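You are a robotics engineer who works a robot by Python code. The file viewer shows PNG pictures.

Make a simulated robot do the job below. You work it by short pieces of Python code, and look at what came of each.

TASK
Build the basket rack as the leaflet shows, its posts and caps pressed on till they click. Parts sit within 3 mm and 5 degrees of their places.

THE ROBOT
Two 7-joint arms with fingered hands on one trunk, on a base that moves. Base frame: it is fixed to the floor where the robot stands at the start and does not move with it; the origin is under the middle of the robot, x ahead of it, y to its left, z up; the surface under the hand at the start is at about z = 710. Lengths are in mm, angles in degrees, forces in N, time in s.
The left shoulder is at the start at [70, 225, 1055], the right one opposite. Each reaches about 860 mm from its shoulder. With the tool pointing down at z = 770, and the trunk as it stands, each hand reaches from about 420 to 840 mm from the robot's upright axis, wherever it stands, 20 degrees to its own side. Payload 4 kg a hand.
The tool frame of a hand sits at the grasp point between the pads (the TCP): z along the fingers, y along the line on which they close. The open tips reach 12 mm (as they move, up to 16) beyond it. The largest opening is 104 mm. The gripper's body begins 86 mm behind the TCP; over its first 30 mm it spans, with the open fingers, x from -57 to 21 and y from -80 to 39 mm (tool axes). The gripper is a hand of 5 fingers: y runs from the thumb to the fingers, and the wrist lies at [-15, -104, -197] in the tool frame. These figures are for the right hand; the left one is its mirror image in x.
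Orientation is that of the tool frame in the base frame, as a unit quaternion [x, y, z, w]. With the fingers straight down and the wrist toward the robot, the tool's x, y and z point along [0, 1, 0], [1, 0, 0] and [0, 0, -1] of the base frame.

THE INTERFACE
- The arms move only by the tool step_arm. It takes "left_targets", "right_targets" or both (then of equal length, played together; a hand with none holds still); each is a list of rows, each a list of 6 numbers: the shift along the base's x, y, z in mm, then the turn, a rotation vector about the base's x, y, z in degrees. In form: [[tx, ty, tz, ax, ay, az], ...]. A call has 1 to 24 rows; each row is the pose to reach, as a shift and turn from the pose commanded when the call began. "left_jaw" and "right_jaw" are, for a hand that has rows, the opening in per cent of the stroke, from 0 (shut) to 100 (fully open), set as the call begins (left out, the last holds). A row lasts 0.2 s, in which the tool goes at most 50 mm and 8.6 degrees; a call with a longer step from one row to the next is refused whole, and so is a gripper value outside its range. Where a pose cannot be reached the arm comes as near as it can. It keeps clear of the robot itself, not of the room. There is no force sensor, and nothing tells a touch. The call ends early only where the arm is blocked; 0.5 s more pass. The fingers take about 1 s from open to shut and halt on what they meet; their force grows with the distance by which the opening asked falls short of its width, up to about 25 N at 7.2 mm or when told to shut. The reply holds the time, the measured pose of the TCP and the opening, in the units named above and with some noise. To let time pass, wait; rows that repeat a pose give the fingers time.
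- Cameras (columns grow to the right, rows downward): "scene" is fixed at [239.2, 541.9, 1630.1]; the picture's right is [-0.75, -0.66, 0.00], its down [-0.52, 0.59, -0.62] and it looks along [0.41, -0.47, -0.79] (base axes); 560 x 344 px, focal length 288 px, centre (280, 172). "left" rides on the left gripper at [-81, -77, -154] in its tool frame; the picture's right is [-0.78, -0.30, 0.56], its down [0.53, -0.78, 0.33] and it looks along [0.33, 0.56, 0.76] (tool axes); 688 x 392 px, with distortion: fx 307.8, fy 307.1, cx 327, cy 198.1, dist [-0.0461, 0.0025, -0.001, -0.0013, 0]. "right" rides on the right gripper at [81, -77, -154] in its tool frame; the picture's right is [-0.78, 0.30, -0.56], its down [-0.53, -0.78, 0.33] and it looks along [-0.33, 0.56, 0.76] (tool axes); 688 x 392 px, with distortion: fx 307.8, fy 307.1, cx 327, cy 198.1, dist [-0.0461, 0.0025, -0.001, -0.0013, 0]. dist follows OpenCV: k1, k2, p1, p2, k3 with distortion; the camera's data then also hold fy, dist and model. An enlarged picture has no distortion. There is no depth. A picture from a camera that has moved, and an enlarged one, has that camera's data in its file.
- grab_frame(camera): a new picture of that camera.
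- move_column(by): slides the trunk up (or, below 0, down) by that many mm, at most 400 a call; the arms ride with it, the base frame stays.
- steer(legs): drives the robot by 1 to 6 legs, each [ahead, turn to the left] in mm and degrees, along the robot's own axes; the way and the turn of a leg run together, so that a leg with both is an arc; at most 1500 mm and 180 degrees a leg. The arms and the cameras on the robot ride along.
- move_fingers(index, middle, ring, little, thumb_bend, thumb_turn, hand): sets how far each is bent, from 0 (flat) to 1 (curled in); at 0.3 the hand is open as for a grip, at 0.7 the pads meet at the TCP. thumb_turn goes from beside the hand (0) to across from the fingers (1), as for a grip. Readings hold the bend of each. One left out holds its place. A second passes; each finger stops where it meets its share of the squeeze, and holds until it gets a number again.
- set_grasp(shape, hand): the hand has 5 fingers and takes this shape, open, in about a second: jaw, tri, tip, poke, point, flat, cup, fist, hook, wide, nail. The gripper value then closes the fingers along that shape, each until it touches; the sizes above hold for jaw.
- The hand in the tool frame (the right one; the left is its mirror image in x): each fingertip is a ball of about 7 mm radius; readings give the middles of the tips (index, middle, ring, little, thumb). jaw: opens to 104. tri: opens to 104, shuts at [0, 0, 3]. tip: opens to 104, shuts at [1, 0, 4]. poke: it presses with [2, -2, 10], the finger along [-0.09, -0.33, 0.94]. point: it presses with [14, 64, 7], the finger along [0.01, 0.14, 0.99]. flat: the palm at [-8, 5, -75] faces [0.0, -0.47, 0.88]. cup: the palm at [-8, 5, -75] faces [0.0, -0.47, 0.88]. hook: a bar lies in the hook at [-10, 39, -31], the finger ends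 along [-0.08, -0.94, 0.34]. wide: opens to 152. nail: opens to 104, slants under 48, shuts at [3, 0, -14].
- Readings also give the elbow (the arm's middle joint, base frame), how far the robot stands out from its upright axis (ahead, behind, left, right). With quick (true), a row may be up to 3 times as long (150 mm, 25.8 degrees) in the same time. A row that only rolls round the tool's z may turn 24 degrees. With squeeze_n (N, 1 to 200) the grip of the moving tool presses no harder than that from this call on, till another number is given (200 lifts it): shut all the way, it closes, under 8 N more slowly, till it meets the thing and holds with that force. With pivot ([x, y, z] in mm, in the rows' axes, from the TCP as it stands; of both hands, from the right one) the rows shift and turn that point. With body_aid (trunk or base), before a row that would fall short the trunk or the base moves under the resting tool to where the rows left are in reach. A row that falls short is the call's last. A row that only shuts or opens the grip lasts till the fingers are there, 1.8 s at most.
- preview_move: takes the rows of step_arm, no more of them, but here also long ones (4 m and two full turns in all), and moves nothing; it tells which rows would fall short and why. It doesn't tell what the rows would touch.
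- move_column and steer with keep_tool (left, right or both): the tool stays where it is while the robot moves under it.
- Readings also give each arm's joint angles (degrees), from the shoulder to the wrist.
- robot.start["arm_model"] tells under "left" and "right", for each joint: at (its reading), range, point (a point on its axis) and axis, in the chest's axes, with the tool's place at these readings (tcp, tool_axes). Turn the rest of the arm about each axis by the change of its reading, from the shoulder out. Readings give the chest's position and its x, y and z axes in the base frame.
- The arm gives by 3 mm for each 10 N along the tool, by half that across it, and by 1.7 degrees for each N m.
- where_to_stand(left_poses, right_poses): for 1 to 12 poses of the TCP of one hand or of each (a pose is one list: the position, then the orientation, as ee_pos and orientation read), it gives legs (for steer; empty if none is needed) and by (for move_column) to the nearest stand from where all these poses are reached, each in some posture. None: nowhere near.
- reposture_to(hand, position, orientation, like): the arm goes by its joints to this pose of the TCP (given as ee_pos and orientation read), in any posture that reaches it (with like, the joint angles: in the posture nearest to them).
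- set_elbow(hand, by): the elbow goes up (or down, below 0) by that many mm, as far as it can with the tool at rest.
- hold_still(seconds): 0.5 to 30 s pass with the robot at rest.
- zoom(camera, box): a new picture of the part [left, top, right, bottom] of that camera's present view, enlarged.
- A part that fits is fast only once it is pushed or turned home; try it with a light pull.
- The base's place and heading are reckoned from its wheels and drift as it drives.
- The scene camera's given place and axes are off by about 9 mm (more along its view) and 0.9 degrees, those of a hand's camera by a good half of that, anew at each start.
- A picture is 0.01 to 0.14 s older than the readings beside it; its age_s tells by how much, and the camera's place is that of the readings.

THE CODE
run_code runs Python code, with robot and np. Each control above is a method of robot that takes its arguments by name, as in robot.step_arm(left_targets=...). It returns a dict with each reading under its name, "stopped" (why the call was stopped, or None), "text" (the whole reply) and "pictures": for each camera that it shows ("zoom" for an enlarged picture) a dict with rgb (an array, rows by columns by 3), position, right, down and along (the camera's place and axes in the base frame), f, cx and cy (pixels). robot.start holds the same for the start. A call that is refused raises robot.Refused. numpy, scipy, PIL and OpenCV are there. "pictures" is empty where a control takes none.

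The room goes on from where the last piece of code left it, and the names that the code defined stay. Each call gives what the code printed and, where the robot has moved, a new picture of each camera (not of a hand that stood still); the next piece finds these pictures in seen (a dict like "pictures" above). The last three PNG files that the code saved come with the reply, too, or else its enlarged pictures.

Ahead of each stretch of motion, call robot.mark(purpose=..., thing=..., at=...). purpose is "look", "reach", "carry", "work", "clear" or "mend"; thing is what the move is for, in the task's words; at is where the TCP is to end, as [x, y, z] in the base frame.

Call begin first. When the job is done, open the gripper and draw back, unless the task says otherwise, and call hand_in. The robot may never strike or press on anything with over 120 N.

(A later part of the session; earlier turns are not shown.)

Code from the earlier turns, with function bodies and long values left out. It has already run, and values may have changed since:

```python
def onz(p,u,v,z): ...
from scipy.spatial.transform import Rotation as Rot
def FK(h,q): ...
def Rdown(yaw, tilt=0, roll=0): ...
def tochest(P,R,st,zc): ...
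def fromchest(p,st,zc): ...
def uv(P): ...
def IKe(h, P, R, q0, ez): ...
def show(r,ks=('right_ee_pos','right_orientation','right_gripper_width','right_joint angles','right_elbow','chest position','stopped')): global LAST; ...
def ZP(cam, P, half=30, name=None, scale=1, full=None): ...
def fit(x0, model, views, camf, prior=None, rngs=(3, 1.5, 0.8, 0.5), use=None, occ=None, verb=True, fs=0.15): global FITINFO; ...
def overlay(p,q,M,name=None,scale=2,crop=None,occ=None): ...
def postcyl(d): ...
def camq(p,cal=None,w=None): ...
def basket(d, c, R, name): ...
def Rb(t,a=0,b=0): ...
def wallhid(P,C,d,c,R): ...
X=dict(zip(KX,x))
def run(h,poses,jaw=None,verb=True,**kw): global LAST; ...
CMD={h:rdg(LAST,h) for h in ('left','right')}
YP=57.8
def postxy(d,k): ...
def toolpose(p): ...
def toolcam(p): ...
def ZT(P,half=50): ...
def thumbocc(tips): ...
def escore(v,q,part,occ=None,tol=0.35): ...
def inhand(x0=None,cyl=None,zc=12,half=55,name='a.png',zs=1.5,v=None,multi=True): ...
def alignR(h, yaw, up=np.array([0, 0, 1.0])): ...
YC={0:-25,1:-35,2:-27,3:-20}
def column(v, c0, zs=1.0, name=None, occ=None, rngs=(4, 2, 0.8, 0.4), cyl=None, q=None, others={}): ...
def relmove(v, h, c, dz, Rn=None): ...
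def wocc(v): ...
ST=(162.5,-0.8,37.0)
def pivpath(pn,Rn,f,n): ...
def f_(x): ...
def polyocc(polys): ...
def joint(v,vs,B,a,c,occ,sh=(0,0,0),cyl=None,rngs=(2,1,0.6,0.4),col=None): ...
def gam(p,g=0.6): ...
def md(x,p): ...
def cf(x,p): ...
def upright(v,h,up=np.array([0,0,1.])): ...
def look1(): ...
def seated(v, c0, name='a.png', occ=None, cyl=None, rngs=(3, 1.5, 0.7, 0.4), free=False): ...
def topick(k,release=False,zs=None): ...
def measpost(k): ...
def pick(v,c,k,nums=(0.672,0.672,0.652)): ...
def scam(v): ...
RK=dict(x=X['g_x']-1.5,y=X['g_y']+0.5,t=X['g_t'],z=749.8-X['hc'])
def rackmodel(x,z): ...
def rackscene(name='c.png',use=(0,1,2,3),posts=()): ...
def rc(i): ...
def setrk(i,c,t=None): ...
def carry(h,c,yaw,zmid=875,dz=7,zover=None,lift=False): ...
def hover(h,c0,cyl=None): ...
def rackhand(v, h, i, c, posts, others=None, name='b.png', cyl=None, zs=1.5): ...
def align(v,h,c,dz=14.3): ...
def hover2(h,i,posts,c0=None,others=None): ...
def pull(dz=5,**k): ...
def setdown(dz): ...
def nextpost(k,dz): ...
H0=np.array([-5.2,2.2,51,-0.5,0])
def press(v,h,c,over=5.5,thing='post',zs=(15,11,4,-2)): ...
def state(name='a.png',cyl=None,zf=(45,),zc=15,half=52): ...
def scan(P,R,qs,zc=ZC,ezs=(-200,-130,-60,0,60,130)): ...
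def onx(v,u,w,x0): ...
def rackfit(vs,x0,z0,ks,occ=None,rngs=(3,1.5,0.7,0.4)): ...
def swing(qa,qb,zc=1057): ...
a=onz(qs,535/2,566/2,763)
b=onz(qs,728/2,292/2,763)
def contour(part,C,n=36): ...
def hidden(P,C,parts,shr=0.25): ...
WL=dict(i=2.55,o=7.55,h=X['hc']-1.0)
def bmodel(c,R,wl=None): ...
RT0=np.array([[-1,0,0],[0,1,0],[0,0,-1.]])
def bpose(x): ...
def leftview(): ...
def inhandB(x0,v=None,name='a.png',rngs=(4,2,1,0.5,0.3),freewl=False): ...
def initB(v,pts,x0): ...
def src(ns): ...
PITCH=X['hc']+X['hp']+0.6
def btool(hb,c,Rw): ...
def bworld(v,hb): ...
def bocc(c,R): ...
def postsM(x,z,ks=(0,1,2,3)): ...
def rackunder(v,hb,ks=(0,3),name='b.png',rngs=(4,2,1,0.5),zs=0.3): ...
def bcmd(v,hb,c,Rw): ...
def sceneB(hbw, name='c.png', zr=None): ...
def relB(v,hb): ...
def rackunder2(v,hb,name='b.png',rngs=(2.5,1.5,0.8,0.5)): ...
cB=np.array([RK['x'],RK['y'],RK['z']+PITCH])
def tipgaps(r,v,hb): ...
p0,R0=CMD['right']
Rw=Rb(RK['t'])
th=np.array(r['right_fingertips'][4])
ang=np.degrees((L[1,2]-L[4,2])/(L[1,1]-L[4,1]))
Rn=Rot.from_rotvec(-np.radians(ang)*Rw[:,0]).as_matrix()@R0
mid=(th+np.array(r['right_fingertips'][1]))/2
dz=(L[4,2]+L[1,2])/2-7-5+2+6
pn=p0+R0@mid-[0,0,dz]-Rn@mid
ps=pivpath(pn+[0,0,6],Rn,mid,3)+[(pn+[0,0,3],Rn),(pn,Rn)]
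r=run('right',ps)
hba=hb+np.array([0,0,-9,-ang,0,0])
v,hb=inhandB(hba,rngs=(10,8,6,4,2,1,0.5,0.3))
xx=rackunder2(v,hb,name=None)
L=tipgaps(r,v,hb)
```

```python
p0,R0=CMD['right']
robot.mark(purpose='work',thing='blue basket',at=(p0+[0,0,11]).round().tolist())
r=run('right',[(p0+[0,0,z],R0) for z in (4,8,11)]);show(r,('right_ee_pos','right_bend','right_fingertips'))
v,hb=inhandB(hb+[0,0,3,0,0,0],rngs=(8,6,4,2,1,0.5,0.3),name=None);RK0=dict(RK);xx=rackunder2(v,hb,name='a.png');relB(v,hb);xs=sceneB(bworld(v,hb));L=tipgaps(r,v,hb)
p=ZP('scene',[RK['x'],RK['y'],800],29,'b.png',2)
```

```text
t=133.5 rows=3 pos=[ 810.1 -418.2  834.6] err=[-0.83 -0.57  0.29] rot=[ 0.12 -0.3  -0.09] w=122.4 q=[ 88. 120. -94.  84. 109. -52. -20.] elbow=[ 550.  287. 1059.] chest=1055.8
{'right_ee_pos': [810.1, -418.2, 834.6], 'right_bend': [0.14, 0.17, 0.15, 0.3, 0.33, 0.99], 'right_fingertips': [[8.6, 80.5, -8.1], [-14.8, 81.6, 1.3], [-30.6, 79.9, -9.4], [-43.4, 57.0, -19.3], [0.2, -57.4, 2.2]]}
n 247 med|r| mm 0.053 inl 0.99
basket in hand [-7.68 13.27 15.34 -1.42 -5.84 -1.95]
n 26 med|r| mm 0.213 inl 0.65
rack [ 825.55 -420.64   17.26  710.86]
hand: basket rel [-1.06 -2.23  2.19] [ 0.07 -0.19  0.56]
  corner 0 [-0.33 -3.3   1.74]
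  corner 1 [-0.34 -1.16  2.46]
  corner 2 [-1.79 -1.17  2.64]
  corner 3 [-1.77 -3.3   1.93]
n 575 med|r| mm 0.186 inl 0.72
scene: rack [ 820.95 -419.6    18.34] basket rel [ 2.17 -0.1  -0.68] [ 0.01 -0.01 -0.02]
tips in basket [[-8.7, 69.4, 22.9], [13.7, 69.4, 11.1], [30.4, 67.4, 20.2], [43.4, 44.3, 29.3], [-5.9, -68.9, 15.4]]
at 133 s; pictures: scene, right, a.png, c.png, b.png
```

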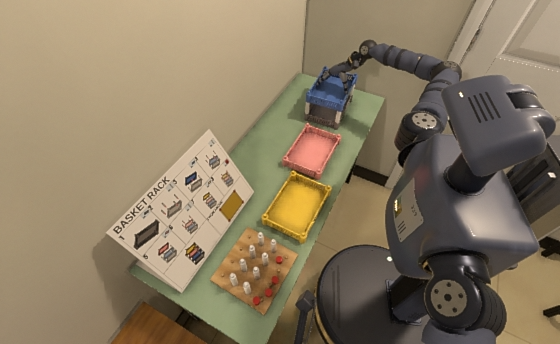

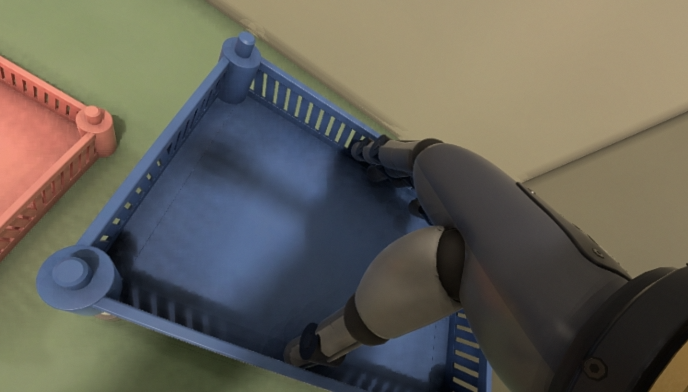

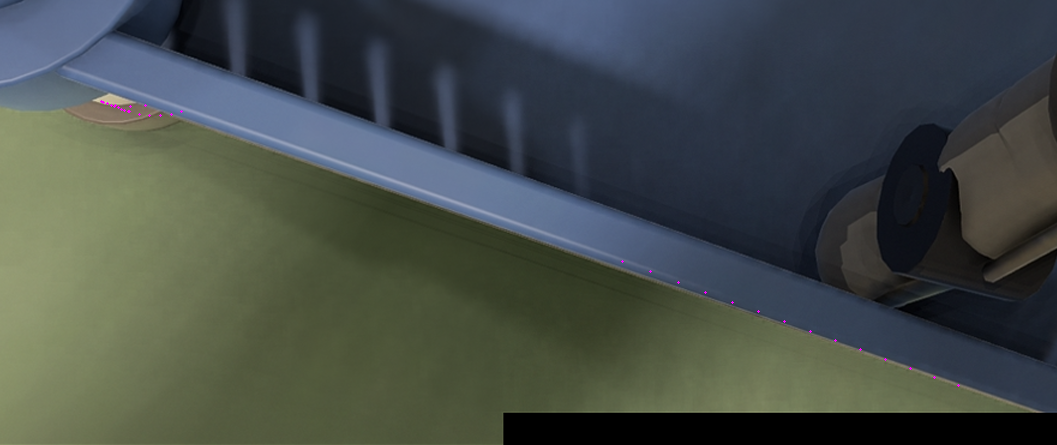

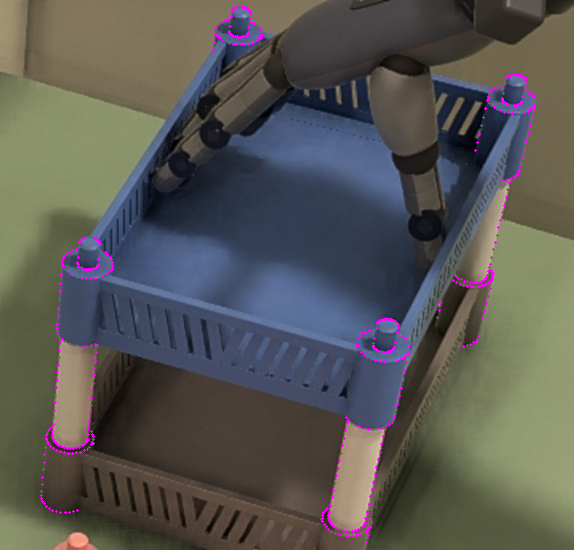

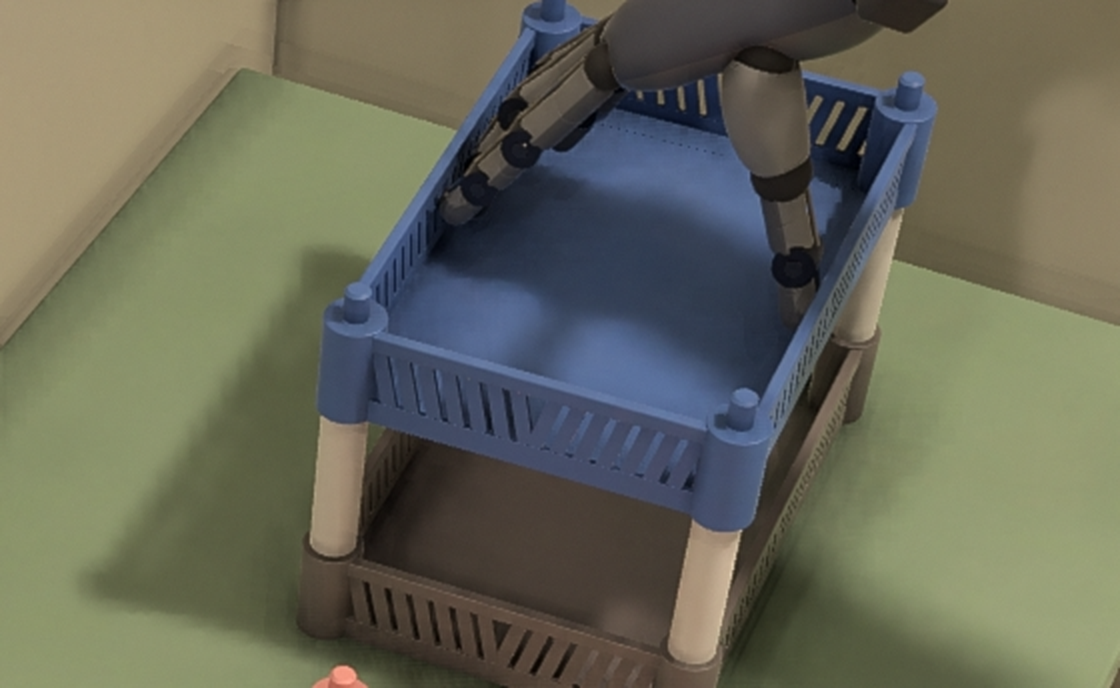

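```python
RK.update(x=823.6,y=-419.6,t=18.33,z=710.9)
Z0=710.9;PITCH=106.3
q0=[88,120,-94,84,109,-52,-20]
def reach(P,R,zc,qs=q0,ezs=(-130,-40,40)):
    pc,Rc=tochest(P,R,ST,zc);o=[]
    for ez in ezs:
        q,e,m=IKe('right',pc,Rc,np.array(qs,float),ez);pts=FK('right',q)[2]
        o.append(f'e{e:.0f} m{m:.0f} {q.round().astype(int).tolist()} el{uv(fromchest(pts[3],ST,zc)).round().astype(int).tolist()}')
    return o
for tier,zcs in ((1,(1052,1150)),(2,(1052,1150,1250)),(3,(1150,1250,1330))):
  for zc in zcs:
    print('tier',tier,'chest',zc)
    for i in range(4):
        P=np.r_[rc(i)[:2],Z0+tier*PITCH+X['hc']+(70 if tier<3 else 30)]
        print('  ',i,reach(P,Rdown(YC[i]),zc,ezs=(-60,))[0])
```

```text
tier 1 chest 1052
   0 e0 m17 [105, 127, -81, 127, 63, -92, 55] el[545, 247, 1008]
   1 e0 m26 [114, 121, -82, 85, 56, -84, 27] el[548, 287, 992]
   2 e0 m25 [145, 99, -114, 58, 53, -76, 19] el[532, 420, 1019]
   3 e0 m24 [133, 105, -110, 103, 55, -91, 50] el[539, 390, 1002]
tier 1 chest 1150
   0 e0 m16 [99, 131, -99, 128, 51, -74, 64] el[541, 223, 1116]
   1 e0 m21 [106, 126, -97, 86, 59, -64, 36] el[546, 257, 1099]
   2 e0 m25 [135, 103, -122, 59, 61, -61, 25] el[537, 399, 1100]
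   3 e0 m27 [126, 109, -120, 104, 50, -76, 57] el[543, 367, 1090]
tier 2 chest 1052
   0 e0 m19 [81, 124, -50, 119, 79, -96, 54] el[548, 260, 1090]
   1 e0 m22 [95, 114, -57, 77, 60, -93, 24] el[554, 314, 1052]
   2 e0 m23 [68, 80, 0, 47, 26, -92, 3] el[500, 489, 1048]
   3 e0 m21 [65, 100, -38, 96, 67, -94, 48] el[538, 402, 1084]
tier 2 chest 1150
   0 e0 m18 [103, 127, -79, 126, 64, -92, 55] el[546, 248, 1112]
   1 e0 m26 [115, 121, -81, 84, 55, -85, 27] el[548, 291, 1090]
   2 e0 m25 [145, 99, -113, 57, 53, -77, 18] el[532, 422, 1120]
   3 e0 m24 [130, 104, -107, 103, 56, -91, 50] el[540, 391, 1107]
tier 2 chest 1250
   0 e0 m16 [100, 131, -98, 128, 52, -75, 63] el[541, 223, 1213]
   1 e0 m21 [107, 126, -96, 86, 59, -66, 35] el[546, 258, 1198]
   2 e0 m25 [138, 104, -122, 59, 59, -63, 24] el[536, 400, 1198]
   3 e0 m28 [126, 109, -119, 104, 50, -77, 57] el[543, 368, 1190]
tier 3 chest 1150
   0 e0 m20 [89, 124, -60, 122, 74, -95, 55] el[550, 256, 1164]
   1 e0 m23 [105, 116, -67, 80, 57, -92, 24] el[553, 310, 1124]
   2 e0 m25 [145, 92, -105, 51, 51, -83, 14] el[525, 442, 1154]
   3 e0 m22 [91, 99, -65, 99, 64, -93, 49] el[541, 399, 1158]
tier 3 chest 1250
   0 e0 m16 [109, 129, -88, 128, 59, -90, 55] el[542, 243, 1189]
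   1 e0 m24 [113, 123, -86, 86, 57, -79, 29] el[547, 276, 1188]
   2 e0 m25 [145, 101, -117, 59, 54, -73, 20] el[533, 414, 1207]
   3 e0 m27 [134, 107, -115, 104, 53, -88, 51] el[539, 384, 1190]
tier 3 chest 1330
   0 e0 m16 [98, 131, -100, 128, 50, -72, 65] el[541, 222, 1299]
   1 e0 m21 [105, 126, -98, 86, 60, -63, 37] el[546, 256, 1281]
   2 e0 m25 [133, 103, -122, 59, 62, -59, 26] el[538, 398, 1282]
   3 e0 m26 [125, 109, -121, 104, 50, -75, 58] el[543, 367, 1270]
at 133 s; pictures: none, as the robot has not moved
```

```python
for zc in (1052,1150,1190):
    print('chest',zc)
    for nm,P,yaw in (('p10',np.r_[postxy(X,(1,0)),770],YP),('p13',np.r_[postxy(X,(1,3)),770],YP),('p20',np.r_[postxy(X,(2,0)),770],YP),('p23',np.r_[postxy(X,(2,3)),770],YP),('cap0',[444,434,730],YP),('cap3',[479,299,730],YP),
                     ('pink',[690,-150,730],15.4),('yellow',[557,98,730],14.7),('pinkrack',[810,-420,950],18),('yelrack',[810,-420,1060],18)):
        print('  ',nm,*reach(P,Rdown(yaw),zc,qs=[67,62,-81,96,45,-60,64] if 'rack' not in nm else q0,ezs=(-100,)))
```

```text
chest 1052
   p10 e0 m25 [72, 2, -82, 82, 39, -74, 60] el[96, 596, 952]
   p13 e0 m31 [70, 28, -84, 113, 39, -77, 66] el[241, 622, 952]
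   p20 e0 m23 [73, 0, -86, 88, 38, -78, 68] el[86, 592, 955]
   p23 e0 m25 [71, 25, -87, 119, 37, -83, 73] el[224, 623, 952]
   cap0 e0 m19 [71, -4, -93, 86, 36, -76, 75] el[66, 578, 947]
   cap3 e0 m28 [72, 18, -97, 116, 33, -81, 83] el[186, 620, 952]
   pink e0 m8 [96, 112, -124, 136, 31, -52, 68] el[552, 328, 1030]
   yellow e0 m4 [88, 39, -120, 140, 36, -96, 132] el[299, 629, 1032]
   pinkrack e0 m24 [130, 116, -88, 86, 78, -91, -16] el[543, 335, 971]
   yelrack e0 m21 [92, 108, -50, 76, 88, -94, -14] el[551, 346, 1062]
chest 1150
   p10 e0 m23 [72, 0, -99, 74, 39, -59, 70] el[87, 589, 1044]
   p13 e0 m38 [72, 26, -102, 106, 31, -63, 77] el[230, 622, 1050]
   p20 e0 m22 [71, -1, -100, 80, 36, -65, 76] el[80, 583, 1038]
   p23 e0 m33 [72, 23, -106, 111, 28, -69, 85] el[213, 622, 1050]
   cap0 e0 m17 [66, -6, -103, 76, 30, -65, 81] el[60, 560, 1012]
   cap3 e0 m32 [74, 14, -115, 106, 25, -67, 96] el[161, 616, 1050]
   pink e0 m19 [69, 94, -122, 125, 2, -44, 103] el[533, 422, 1143]
   yellow e0 m16 [72, 37, -122, 128, 20, -92, 131] el[298, 615, 1054]
   pinkrack e0 m24 [124, 123, -99, 88, 81, -73, -18] el[539, 293, 1054]
   yelrack e0 m24 [127, 115, -85, 85, 79, -91, -15] el[545, 336, 1079]
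chest 1190
   p10 e0 m21 [70, -2, -104, 69, 38, -54, 73] el[79, 581, 1072]
   p13 e0 m37 [72, 23, -110, 101, 27, -57, 83] el[215, 622, 1090]
   p20 e0 m20 [68, -3, -104, 75, 33, -60, 79] el[74, 574, 1065]
   p23 e0 m34 [73, 20, -113, 107, 24, -63, 91] el[198, 621, 1090]
   cap0 e0 m15 [62, -8, -105, 70, 28, -60, 82] el[57, 547, 1034]
   cap3 e0 m25 [73, 10, -122, 101, 22, -62, 103] el[142, 611, 1086]
   pink e0 m24 [-42, 82, -12, 119, -1, -43, 101] el[532, 415, 1141]
   yellow e0 m22 [66, 36, -123, 122, 15, -89, 131] el[296, 606, 1068]
   pinkrack e0 m23 [120, 124, -105, 88, 84, -64, -19] el[541, 281, 1101]
   yelrack e0 m26 [135, 119, -93, 87, 76, -89, -17] el[538, 330, 1090]
at 133 s; pictures: none, as the robot has not moved
```

```python
p0,R0=CMD['right']
robot.mark(purpose='clear',thing='blue basket',at=(p0+[0,0,110]).round().tolist())
r=robot.set_grasp(shape='tri',hand='right');show(r,('time_s','right_ee_pos','right_fingertips'))
r=robot.move_column(by=110);show(r,('time_s','right_ee_pos','left_ee_pos','right_fingertips','chest position','stopped'))
for h in CMD: CMD[h]=(CMD[h][0]+[0,0,110],CMD[h][1])
print(CMD['right'][0])
v=leftview();p,R=toolpose(v)
c0=np.array([RK['x'],RK['y'],Z0+PITCH]);Rh=R.T@Rb(RK['t'])
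hb0=np.r_[R.T@(c0-p),Rot.from_matrix(Rh@RT0.T).as_rotvec(degrees=True)]
v,hbx=inhandB(hb0,v=v,rngs=(6,4,2,1,0.5,0.3));c,Rw=bworld(v,hbx);print(c,Rot.from_matrix(Rw@Rb(0).T).as_rotvec(degrees=True))
xs=sceneB((c,Rw))
```

```text
{'time_s': 134.4, 'right_ee_pos': [810.1, -418.2, 834.6], 'right_fingertips': [[8.8, 59.8, 2.3], [-8.4, 59.9, 3.4], [-24.9, -7.0, -52.1], [-36.9, -10.0, -56.5], [0.2, -58.3, 2.3]]}
{'time_s': 136.2, 'right_ee_pos': [811.8, -418.5, 943.3], 'left_ee_pos': [306.4, 555.1, 1079.2], 'right_fingertips': [[7.8, 59.6, 3.2], [-8.4, 59.9, 3.4], [-24.8, -7.2, -55.3], [-35.0, -7.5, -62.9], [-0.3, -60.2, 1.8]], 'chest position': [162.9, -1.3, 1163.3], 'stopped': None}
[ 810.93 -417.63  944.31]
n 63 med|r| mm 0.128 inl 0.79
basket in hand [-18.68  14.29 119.29  -0.47  -9.33  -3.87]
[ 823.75 -421.02  822.92] [-3.78  0.34 20.39]
n 210 med|r| mm 0.49 inl 0.34
scene: rack [ 824.51 -419.98   17.72] basket rel [ 7.15 -1.25  1.52] [ 0.53 -3.09  2.53]
at 136 s; pictures: scene, right, left, a.png, c.png
```

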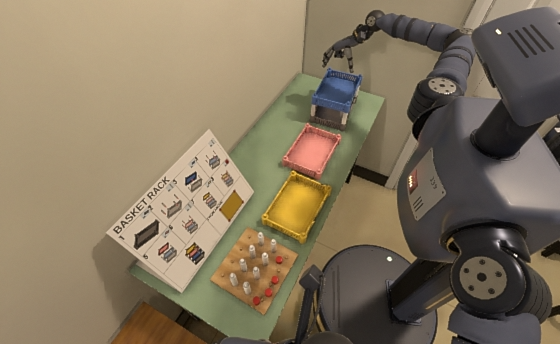

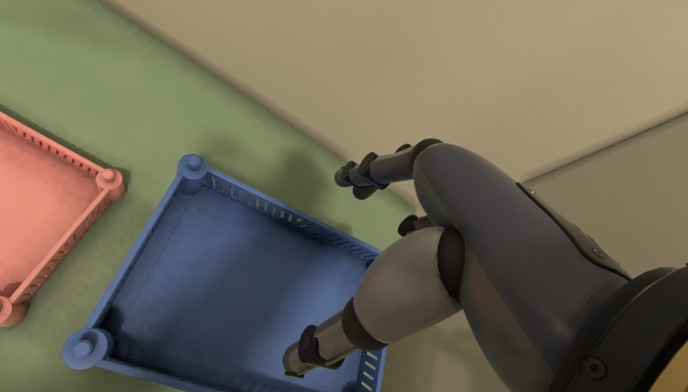

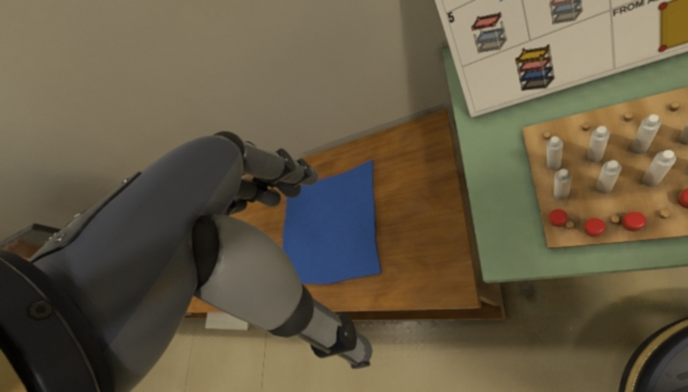

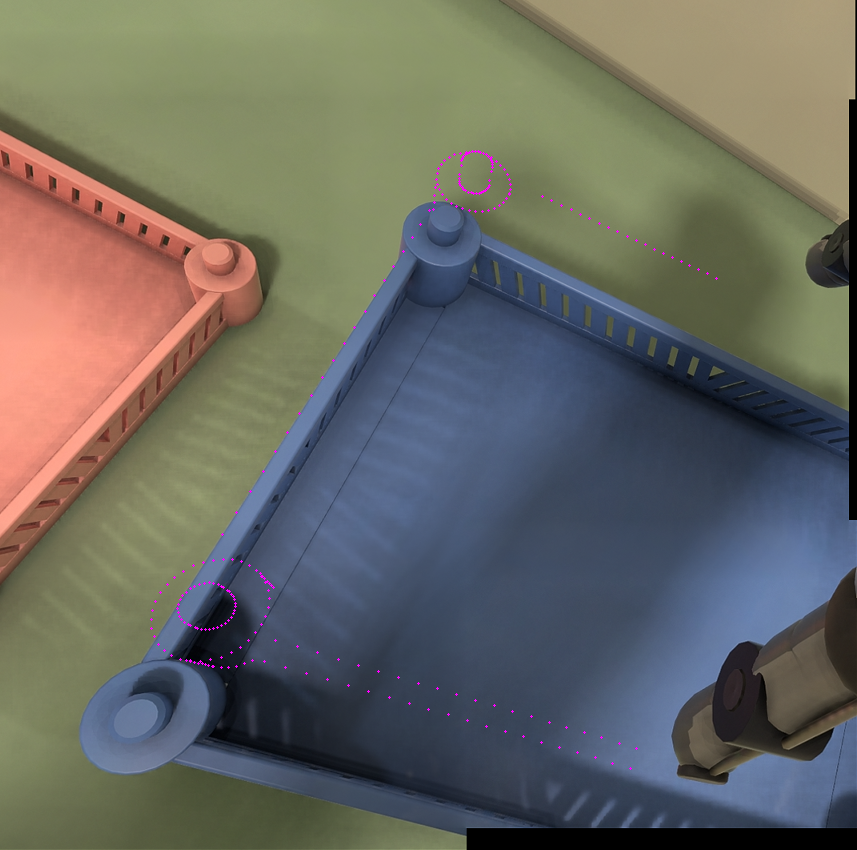

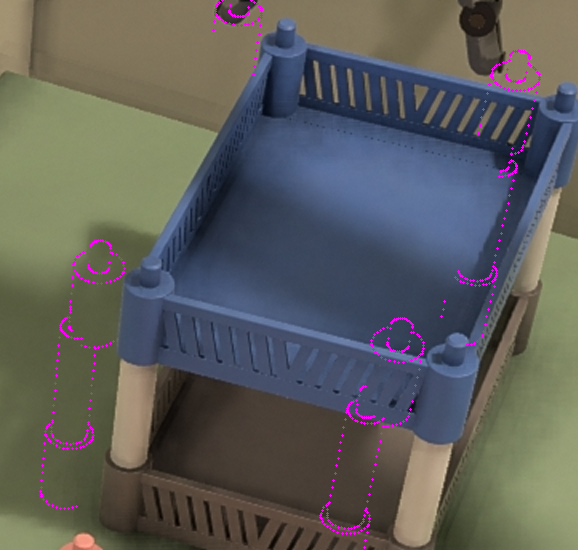

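```python
def rackB(v,tier,x0,rngs=(6,4,2,1,0.5,0.3),name='a.png',setit=True):
    # level top basket in the hand camera: x,y,yaw,z
    x0=np.array(x0,float);z0=x0[3]
    md=lambda x,p:bmodel(np.array([x[0],x[1],x[3]]),Rb(x[2]))
    for rg in rngs:
        c=np.array([x0[0],x0[1],x0[3]]);R=Rb(x0[2])
        occ=lambda p,q_,P:wallhid(P,q_['position'],X,c,R)&((P-c)[:,2]<X['hc']-3)
        x0=fit(x0,md,[v],lambda x,p:camq(p),lambda x:np.r_[(x[3]-z0)*0.1],rngs=(rg,),occ=occ,verb=rg==rngs[-1])
    if name: overlay(v,camq(v),md(x0,v),name,0.9,100,occ)
    print('top basket',x0)
    if setit: RK.update(x=x0[0],y=x0[1],t=x0[2],z=x0[3])
    return x0
f=seen['right'];f['cam']='right';q=camq(f)
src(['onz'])
a=onz(q,(85,350),Z0+PITCH+X['hc']+X['hg']);b=onz(q,(191,161),Z0+PITCH+X['hc']+X['hg'])
print(a,b)
```

```text
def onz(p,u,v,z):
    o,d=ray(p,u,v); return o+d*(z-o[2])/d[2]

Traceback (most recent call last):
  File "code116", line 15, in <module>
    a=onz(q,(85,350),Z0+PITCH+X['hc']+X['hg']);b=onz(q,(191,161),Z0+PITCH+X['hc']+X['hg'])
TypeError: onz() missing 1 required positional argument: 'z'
at 136 s; pictures: none, as the robot has not moved
```

```python
zt_=Z0+PITCH+X['hc']+X['hg']
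a=onz(q,85,350,zt_);b=onz(q,191,161,zt_);print(a,b,np.linalg.norm(a-b))
t=np.degrees(np.arctan2(*(b-a)[1::-1]));cc=(a+b)/2+Rb(t)[:,0]*X['L']/2
xx=rackB(v,1,[cc[0],cc[1],t,Z0+PITCH])
print('from start',xx[:2]-[X['g_x'],X['g_y']],uv(np.r_[xx[:2],0]),uv([X['g_x'],X['g_y'],0]))
RK['z']=Z0;xs=sceneB((np.r_[xx[:2],Z0+PITCH],Rb(xx[2])));RK['z']=Z0+PITCH
```

```text
[ 694.64 -352.68  869.01] [ 828.46 -299.55  869.01] 143.97153291472938
n 219 med|r| mm 0.074 inl 0.93
top basket [ 800.23 -427.56   20.2   816.94]
from start [-47.66  -2.83] [615.46 666.61   0.  ] [624.74 713.44   0.  ]
n 559 med|r| mm 0.183 inl 0.75
scene: rack [ 796.05 -427.66   20.06] basket rel [ 1.94  0.2  -1.27] [ 0.02 -0.02  0.09]
at 136 s; pictures: a.png, c.png
```

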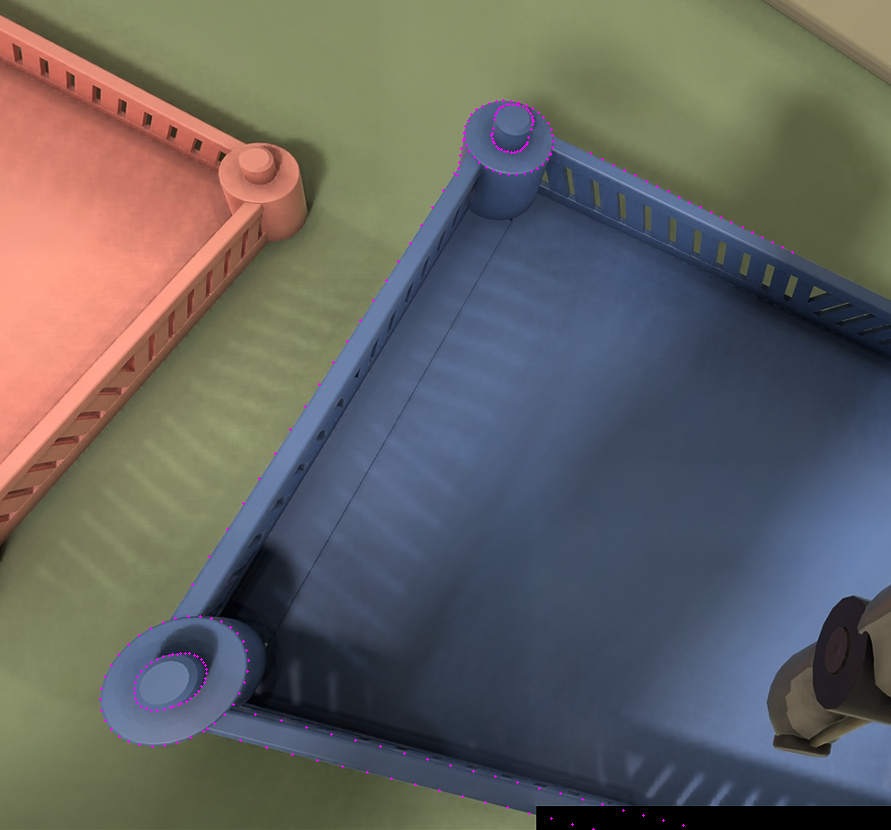

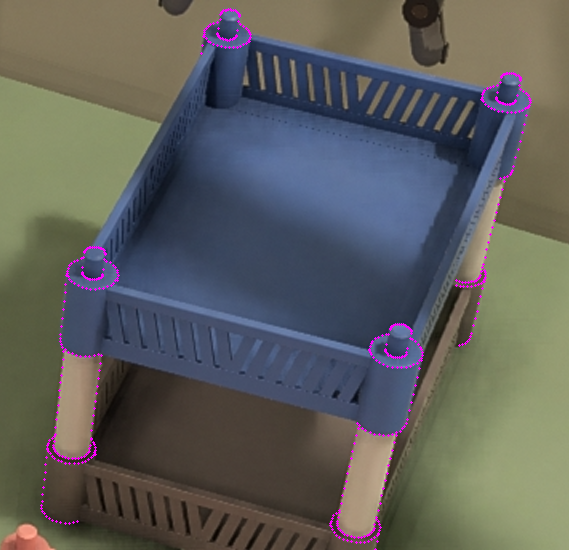

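```python
k=(1,0)
robot.mark(purpose='reach',thing='post',at=[*postxy(X,k).round(),770])
ps=topick(k,zs=935)
r=run('right',ps,jaw=36)
v,c=measpost(k);print(c,c-np.r_[postxy(X,k),X['zb']])
```

```text
t=140.7 rows=20 pos=[525.6 443.4 820.2] err=[ 0.34 -0.33  0.2 ] rot=[-0.17 -0.19 -0.07] w=35.6 q=[ 73.   1. -94.  78.  40. -65.  67.] elbow=[  89.  593. 1064.] chest=1163.6
n 281 med|r| mm 0.172 inl 0.79
[529.73 442.35 719.5 ] [-0.99 -0.66  0.39]
at 141 s; pictures: scene, right, a.png
```

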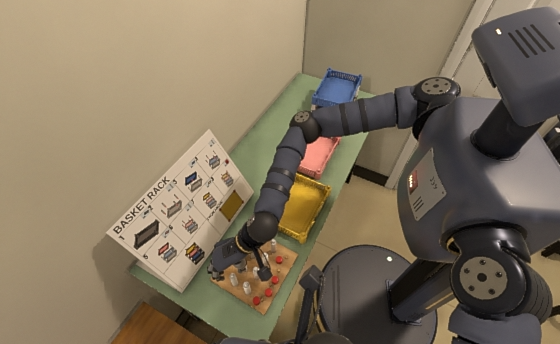

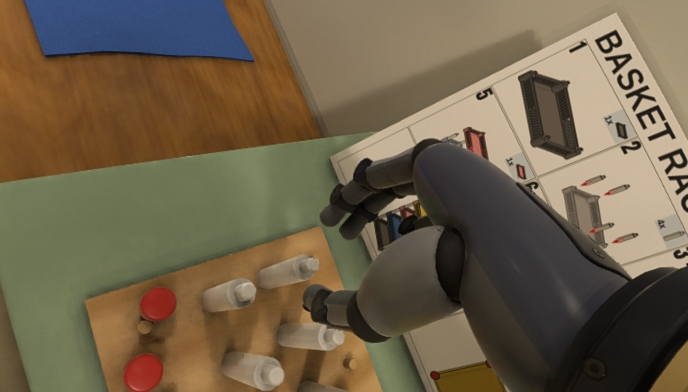

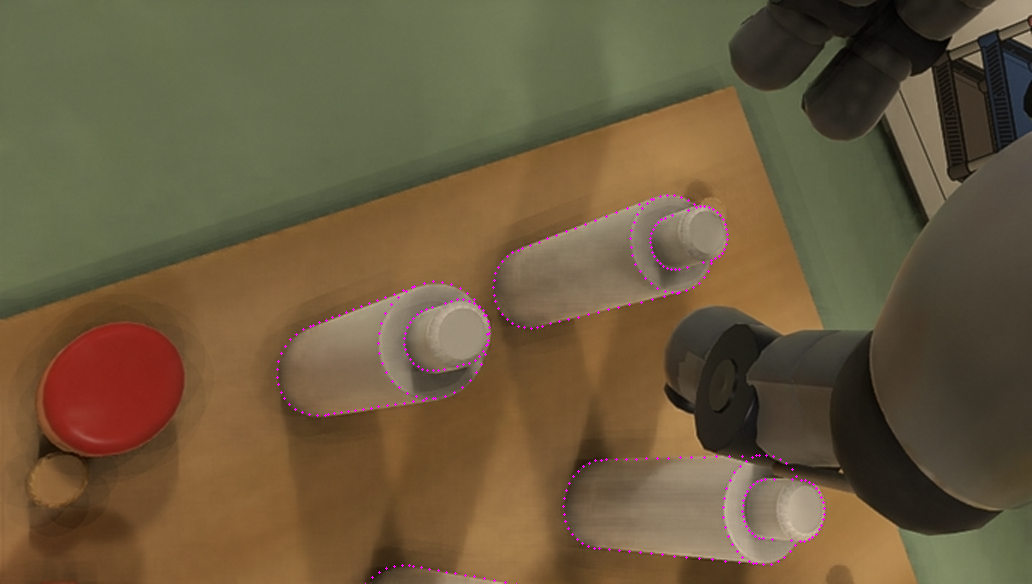

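```python
robot.mark(purpose='reach',thing='post',at=(c+[0,0,51]).round().tolist())
pick(v,c,k)
i=2;YC={0:-25,1:-40,2:-28,3:-20}
robot.mark(purpose='carry',thing='post',at=(rc(i)+[0,0,73]).round().tolist())
r=carry(H0,rc(i)+[0,0,1],YC[i],zmid=955,dz=10,lift=True)
v,h,c1=hover2(H0,i,[])
```

```text
t=141.6 rows=3 pos=[524.5 442.4 770.2] err=[ 0.13 -0.22 -0.03] rot=[-0.16 -0.17 -0.07] w=35.6 q=[ 68.   0. -97.  73.  36. -60.  69.] elbow=[  88.  580. 1040.] chest=1163.1
{'time_s': 142.8, 'right_fingertips': [[5.8, 11.4, 3.8], [-12.3, 10.1, 4.6], [-24.8, -7.2, -55.3], [-35.0, -7.5, -62.9], [1.2, -15.5, 2.5]], 'right_bend': [0.67, 0.68, 0.95, 0.96, 0.62, 1.0], 'right_gripper_width': 12.5}
t=146.0 rows=13 pos=[745.2  -1.2 941. ] err=[ 0.33  0.3  -2.56] rot=[-0.15  0.2   0.05] w=11.2 q=[ 77.  81. -81. 129.  51. -76.  74.] elbow=[ 493.  496. 1150.] chest=1165.3
t=148.9 rows=12 pos=[ 907.9 -498.6  929.7] err=[ 0.51 -0.44 -1.27] rot=[0.26 0.06 0.26] w=11.0 q=[ 78. 104. -90.  66.  77. -48.  36.] elbow=[ 549.  377. 1176.] chest=1164.6
[[5.7, 11.1, 5.4], [-10.9, 10.9, 4.7], [-24.8, -7.2, -55.3], [-35.0, -7.5, -62.9], [0.6, -14.6, 4.5]]
inhand [(0.83, array([-6.93,  2.35, 52.2 ,  0.84, -0.66])), (0.83, array([-6.93,  2.35, 52.21,  0.84, -0.65])), (0.82, array([-6.93,  2.35, 52.22,  0.83, -0.65]))]
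column [(0.51, array([ 903.46, -504.84,  856.8 ])), (0.51, array([ 903.46, -504.83,  856.82]))]
rack [2] 0.51 [ 797.09 -428.41   20.18  856.29] corner [ 903.51 -505.08  856.29] foot-col [ 2.28 -0.52 21.51]
axis [0.   0.02 1.  ]
at 149 s; pictures: scene, right, b.png
```

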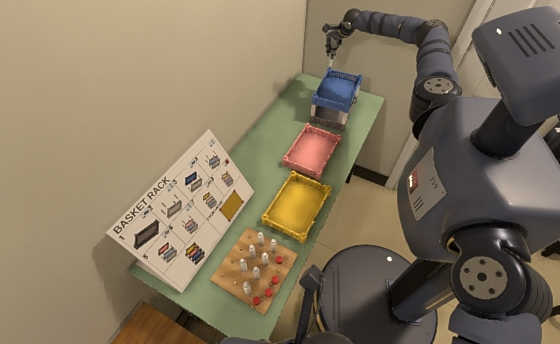

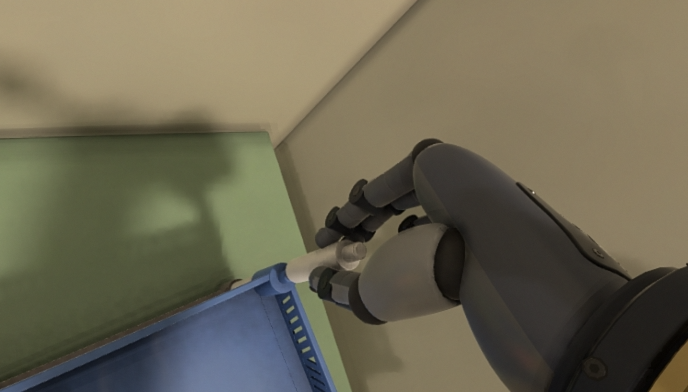

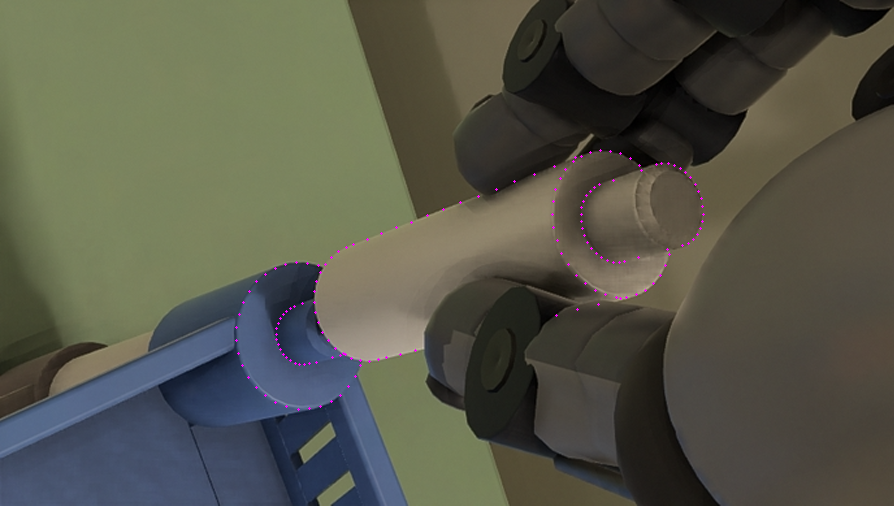

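```python
press(v,h,c1)
v,h2,g=state()
```

```text
t=150.4 rows=5 pos=[ 903.2 -498.6  907.7] err=[-1.85  0.19  3.6 ] rot=[ 0.1  -0.15  0.1 ] w=12.9 q=[ 79. 103. -95.  65.  79. -44.  36.] elbow=[ 544.  380. 1173.] chest=1162.6
[[6.1, 12.2, 4.6], [-10.5, 12.0, 4.6], [-24.8, -7.2, -55.3], [-35.0, -7.5, -62.9], [0.2, -14.8, 3.1]]
gap 0.65 scores 0.85 0.84 inhand [-6.7   2.22 50.38  0.51 -0.18] foot [ 901.91 -504.37  855.9 ] axis [ 0. -0.  1.]
at 150 s; pictures: scene, right, a.png
```

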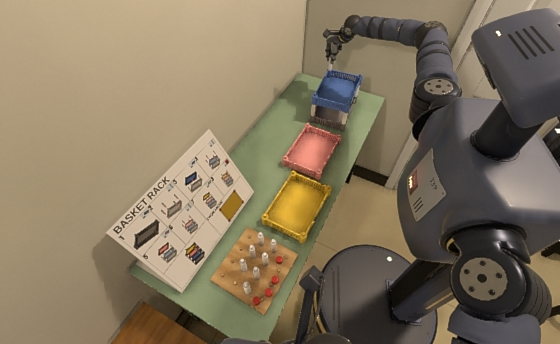

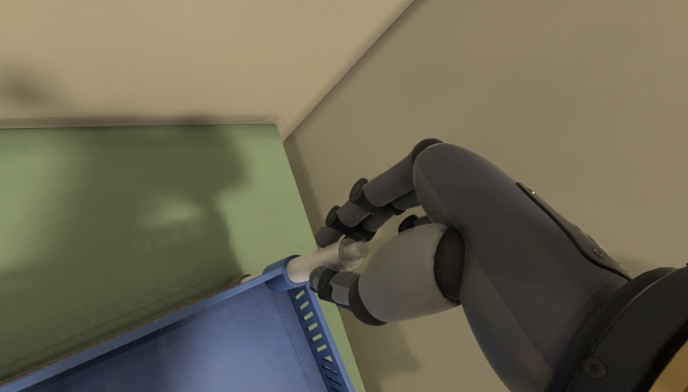

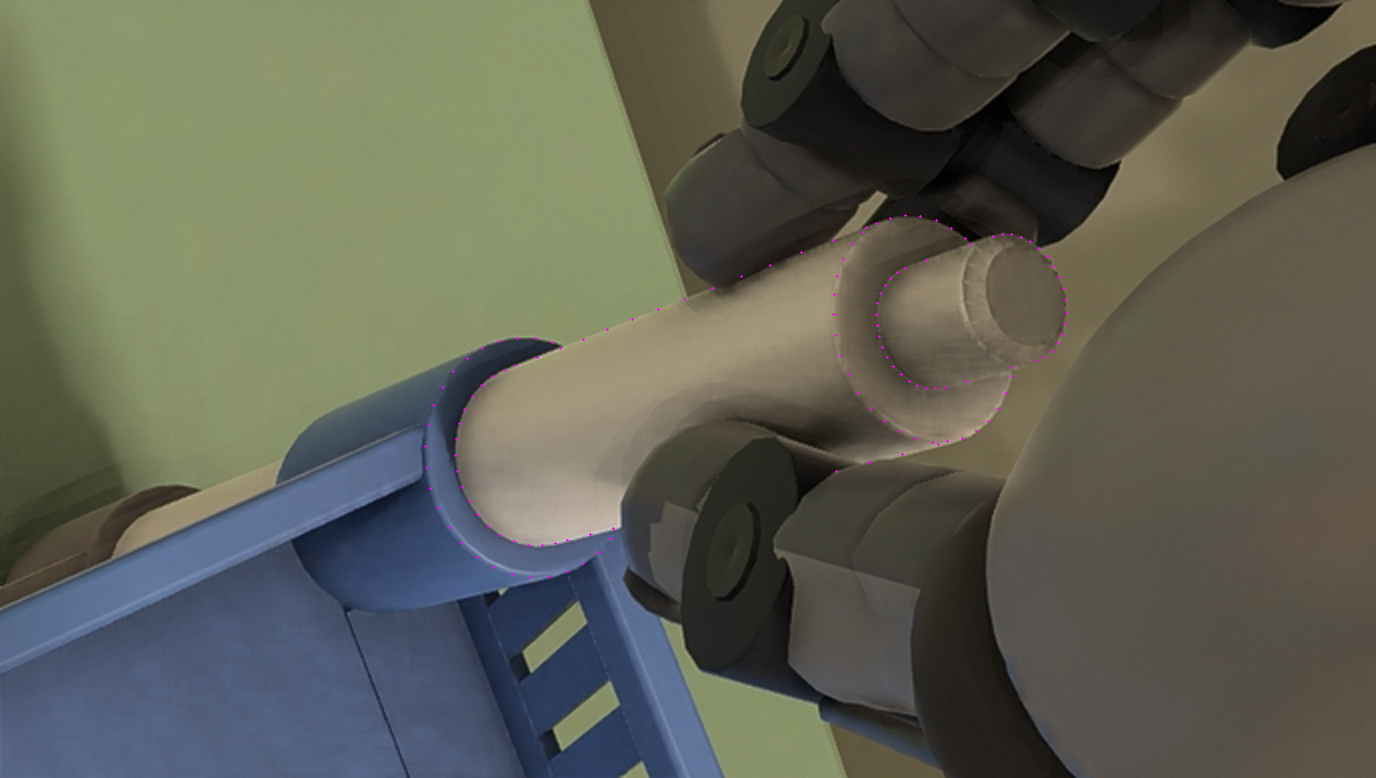

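```python
def sceneRack(tiers,name='c.png',x0=None,posts=(),half=34,free=True):
    # fit the whole rack as one rigid body (6 dof) and each upper basket's extra lift
    v=ZP('scene',[RK['x'],RK['y'],Z0+25+tiers*PITCH*0.55],half);v['thr']=0;q=scam(v)
    def pose(x): return np.array([x[0],x[1],Z0+x[5]]),Rot.from_euler('z',x[2]-90,degrees=True).as_matrix()@Rot.from_euler('xy',x[3:5],degrees=True).as_matrix()
    def md(x,p):
        c,R=pose(x);M={}
        for t in range(tiers+1):
            ct=c+R[:,2]*(t*PITCH+(x[5+t] if t else 0))
            B=basket(X,ct,R,t)
            for (tt,i),b in B.items():
                if t<tiers or i in posts:
                    M[('k',t,i)]=(b[0],b[1],b[2][:1]);M[('p',t,i)]=(b[0]+R[:,2]*(X['hc']+0.6),b[1],postcyl(X)[:1] if t<tiers else postcyl(X))
                else: M[('k',t,i)]=b
        return M
    x=np.r_[RK['x']-3.5,RK['y'],RK['t'],0,0,0,np.zeros(tiers)] if x0 is None else np.array(x0,float)
    for rg in (6,4,2.5,1.5,0.9):
        c,R=pose(x)
        def occ(p,q_,P):
            hh=(P-c)@R[:,2];o=np.zeros(len(P),bool)
            for t in range(tiers+1): o|=wallhid(P,q_['position'],X,c+R[:,2]*t*PITCH,R)&(hh<t*PITCH+X['hc']-3)
            return o
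        x=fit(x,md,[v],lambda x,p:q,lambda x:np.r_[x[3:5]*(0.05 if free else 30),x[5]*(0.15 if free else 30),x[6:]*0.05],rngs=(rg,),occ=occ,fs=0.4,verb=rg==0.9)
    if name: overlay(v,q,md(x,v),name,1.6,40,occ)
    print('scene rack x,y,t,tilts,dz,gaps',x);return x
xs0=sceneRack(1,name=None)
p0,R0=CMD['right'];robot.mark(purpose='work',thing='post',at=(p0+[0,0,10]).round().tolist())
v,h2,g=pull(10)
xs1=sceneRack(1)
```

```text
n 539 med|r| mm 0.204 inl 0.63
scene rack x,y,t,tilts,dz,gaps [ 797.06 -429.3    20.08    0.02    0.     -1.56    0.36]
t=151.9 rows=2 pos=[ 904.7 -499.   914.4] err=[-0.35 -0.21  0.3 ] rot=[-0.01  0.05  0.16] w=14.3 q=[ 79. 104. -93.  65.  79. -46.  35.] elbow=[ 549.  376. 1172.] chest=1162.1
[[6.0, 12.2, 4.5], [-11.2, 10.3, 4.1], [-24.8, -7.2, -55.3], [-35.0, -7.5, -62.9], [0.2, -15.8, 1.6]]
gap 0.63 scores 0.77 0.91 inhand [-5.44  2.46 48.04  1.37 -2.37] foot [ 904.49 -503.61  867.76] axis [-0.02  0.02  1.  ]
n 530 med|r| mm 0.303 inl 0.49
scene rack x,y,t,tilts,dz,gaps [ 798.03 -429.33   20.21    0.14   -0.17   -0.88    1.64]
at 152 s; pictures: scene, right, a.png, c.png
```

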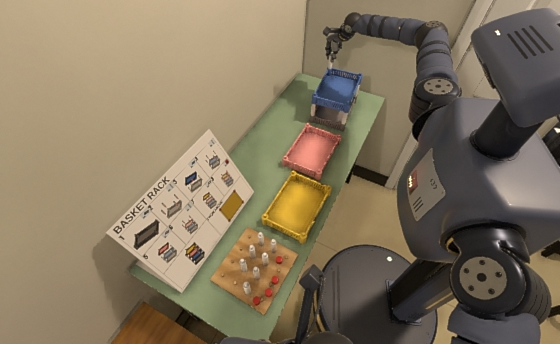

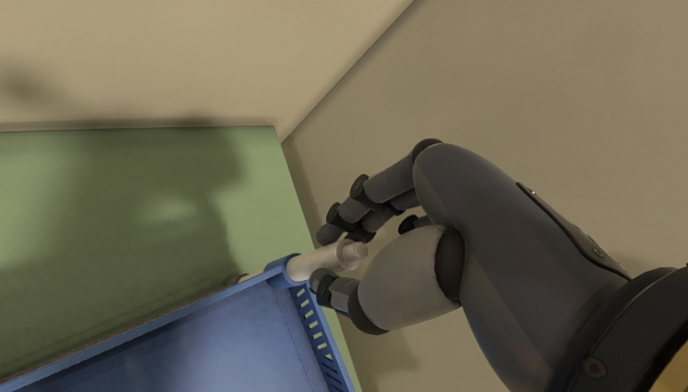

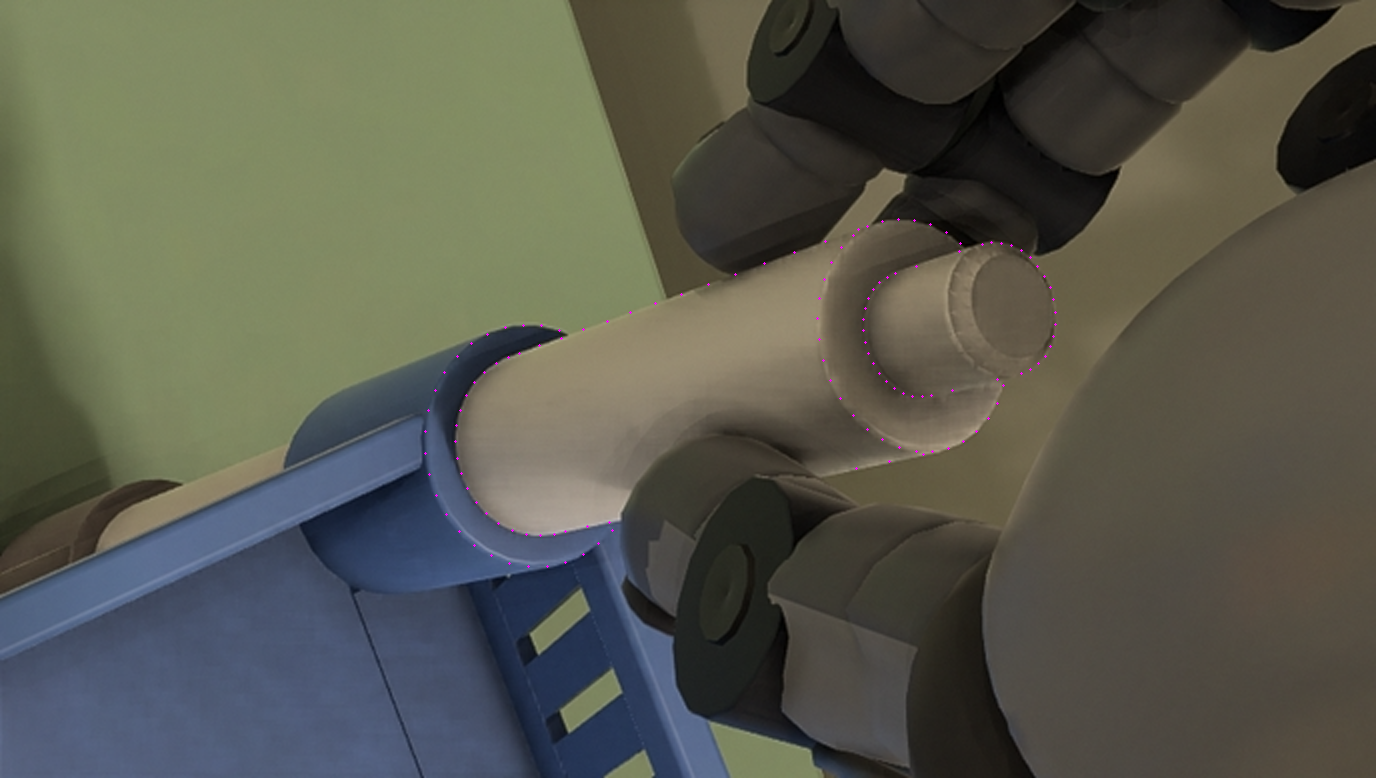

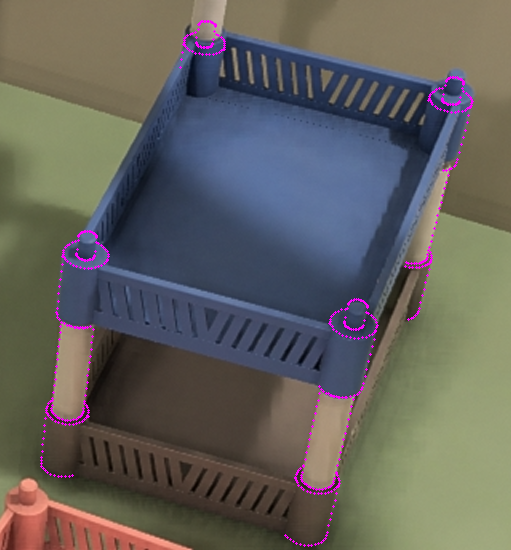

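```python
setdown(8.5)
xs2=sceneRack(1,name='c.png')
print(LAST['right_fingertips'])
```

```text
t=152.5 rows=1 pos=[ 905.4 -499.5  907. ] err=[ 0.35 -0.71  1.4 ] rot=[-0.01  0.05  0.16] w=14.3 q=[ 78. 103. -94.  65.  79. -45.  36.] elbow=[ 544.  379. 1172.] chest=1162.1
n 546 med|r| mm 0.23 inl 0.61
scene rack x,y,t,tilts,dz,gaps [ 797.9  -429.4    20.31    0.01   -0.17   -1.29    0.26]
[[6.0, 12.2, 4.5], [-10.6, 10.7, 3.4], [-24.8, -7.2, -55.3], [-35.0, -7.5, -62.9], [0.2, -15.8, 1.6]]
at 153 s; pictures: scene, right, c.png
```

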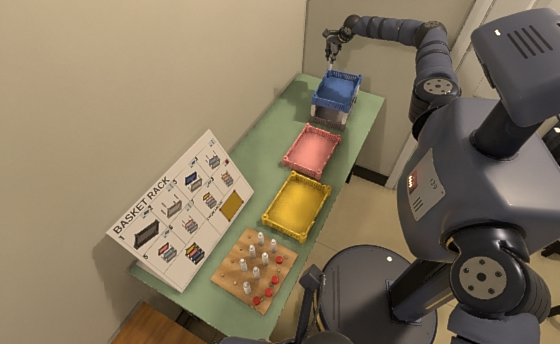

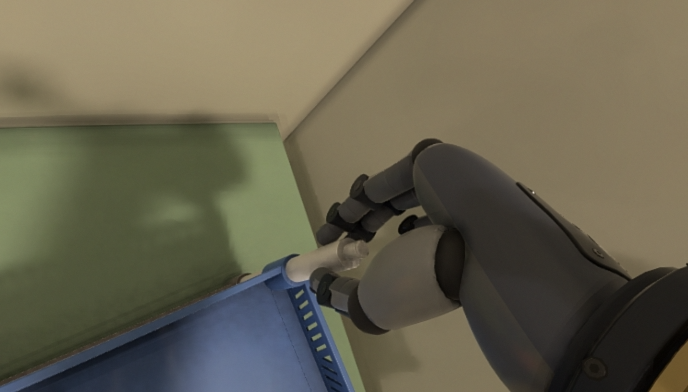

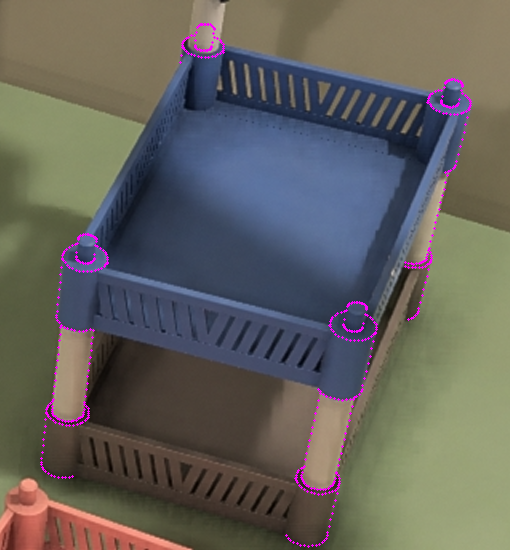

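```python
def topost(k):
    robot.mark(purpose='reach',thing='post',at=[*postxy(X,k).round(),770])
    ps=topick(k,release=True);print(len(ps))
    r=run('right',ps,jaw=36)
    v,c=measpost(k);print(c,c-np.r_[postxy(X,k),X['zb']]);return v,c
k=(1,1);v,c=topost(k)
xs=sceneRack(1,posts=(2,),free=False)
```

```text
23
t=158.3 rows=23 pos=[537.5 394.8 821. ] err=[1.19 0.12 1.  ] rot=[ 0.03  0.11 -0.07] w=39.6 q=[ 72.  10. -94.  90.  37. -67.  70.] elbow=[ 140.  608. 1062.] chest=1164.7
n 388 med|r| mm 0.143 inl 0.88
[540.98 393.45 720.08] [-0.79 -0.52  0.97]
n 104 med|r| mm 0.583 inl 0.23
scene rack x,y,t,tilts,dz,gaps [ 795.99 -430.22   19.21    0.01   -0.     -0.     -0.45]
at 158 s; pictures: scene, right, a.png, c.png
```

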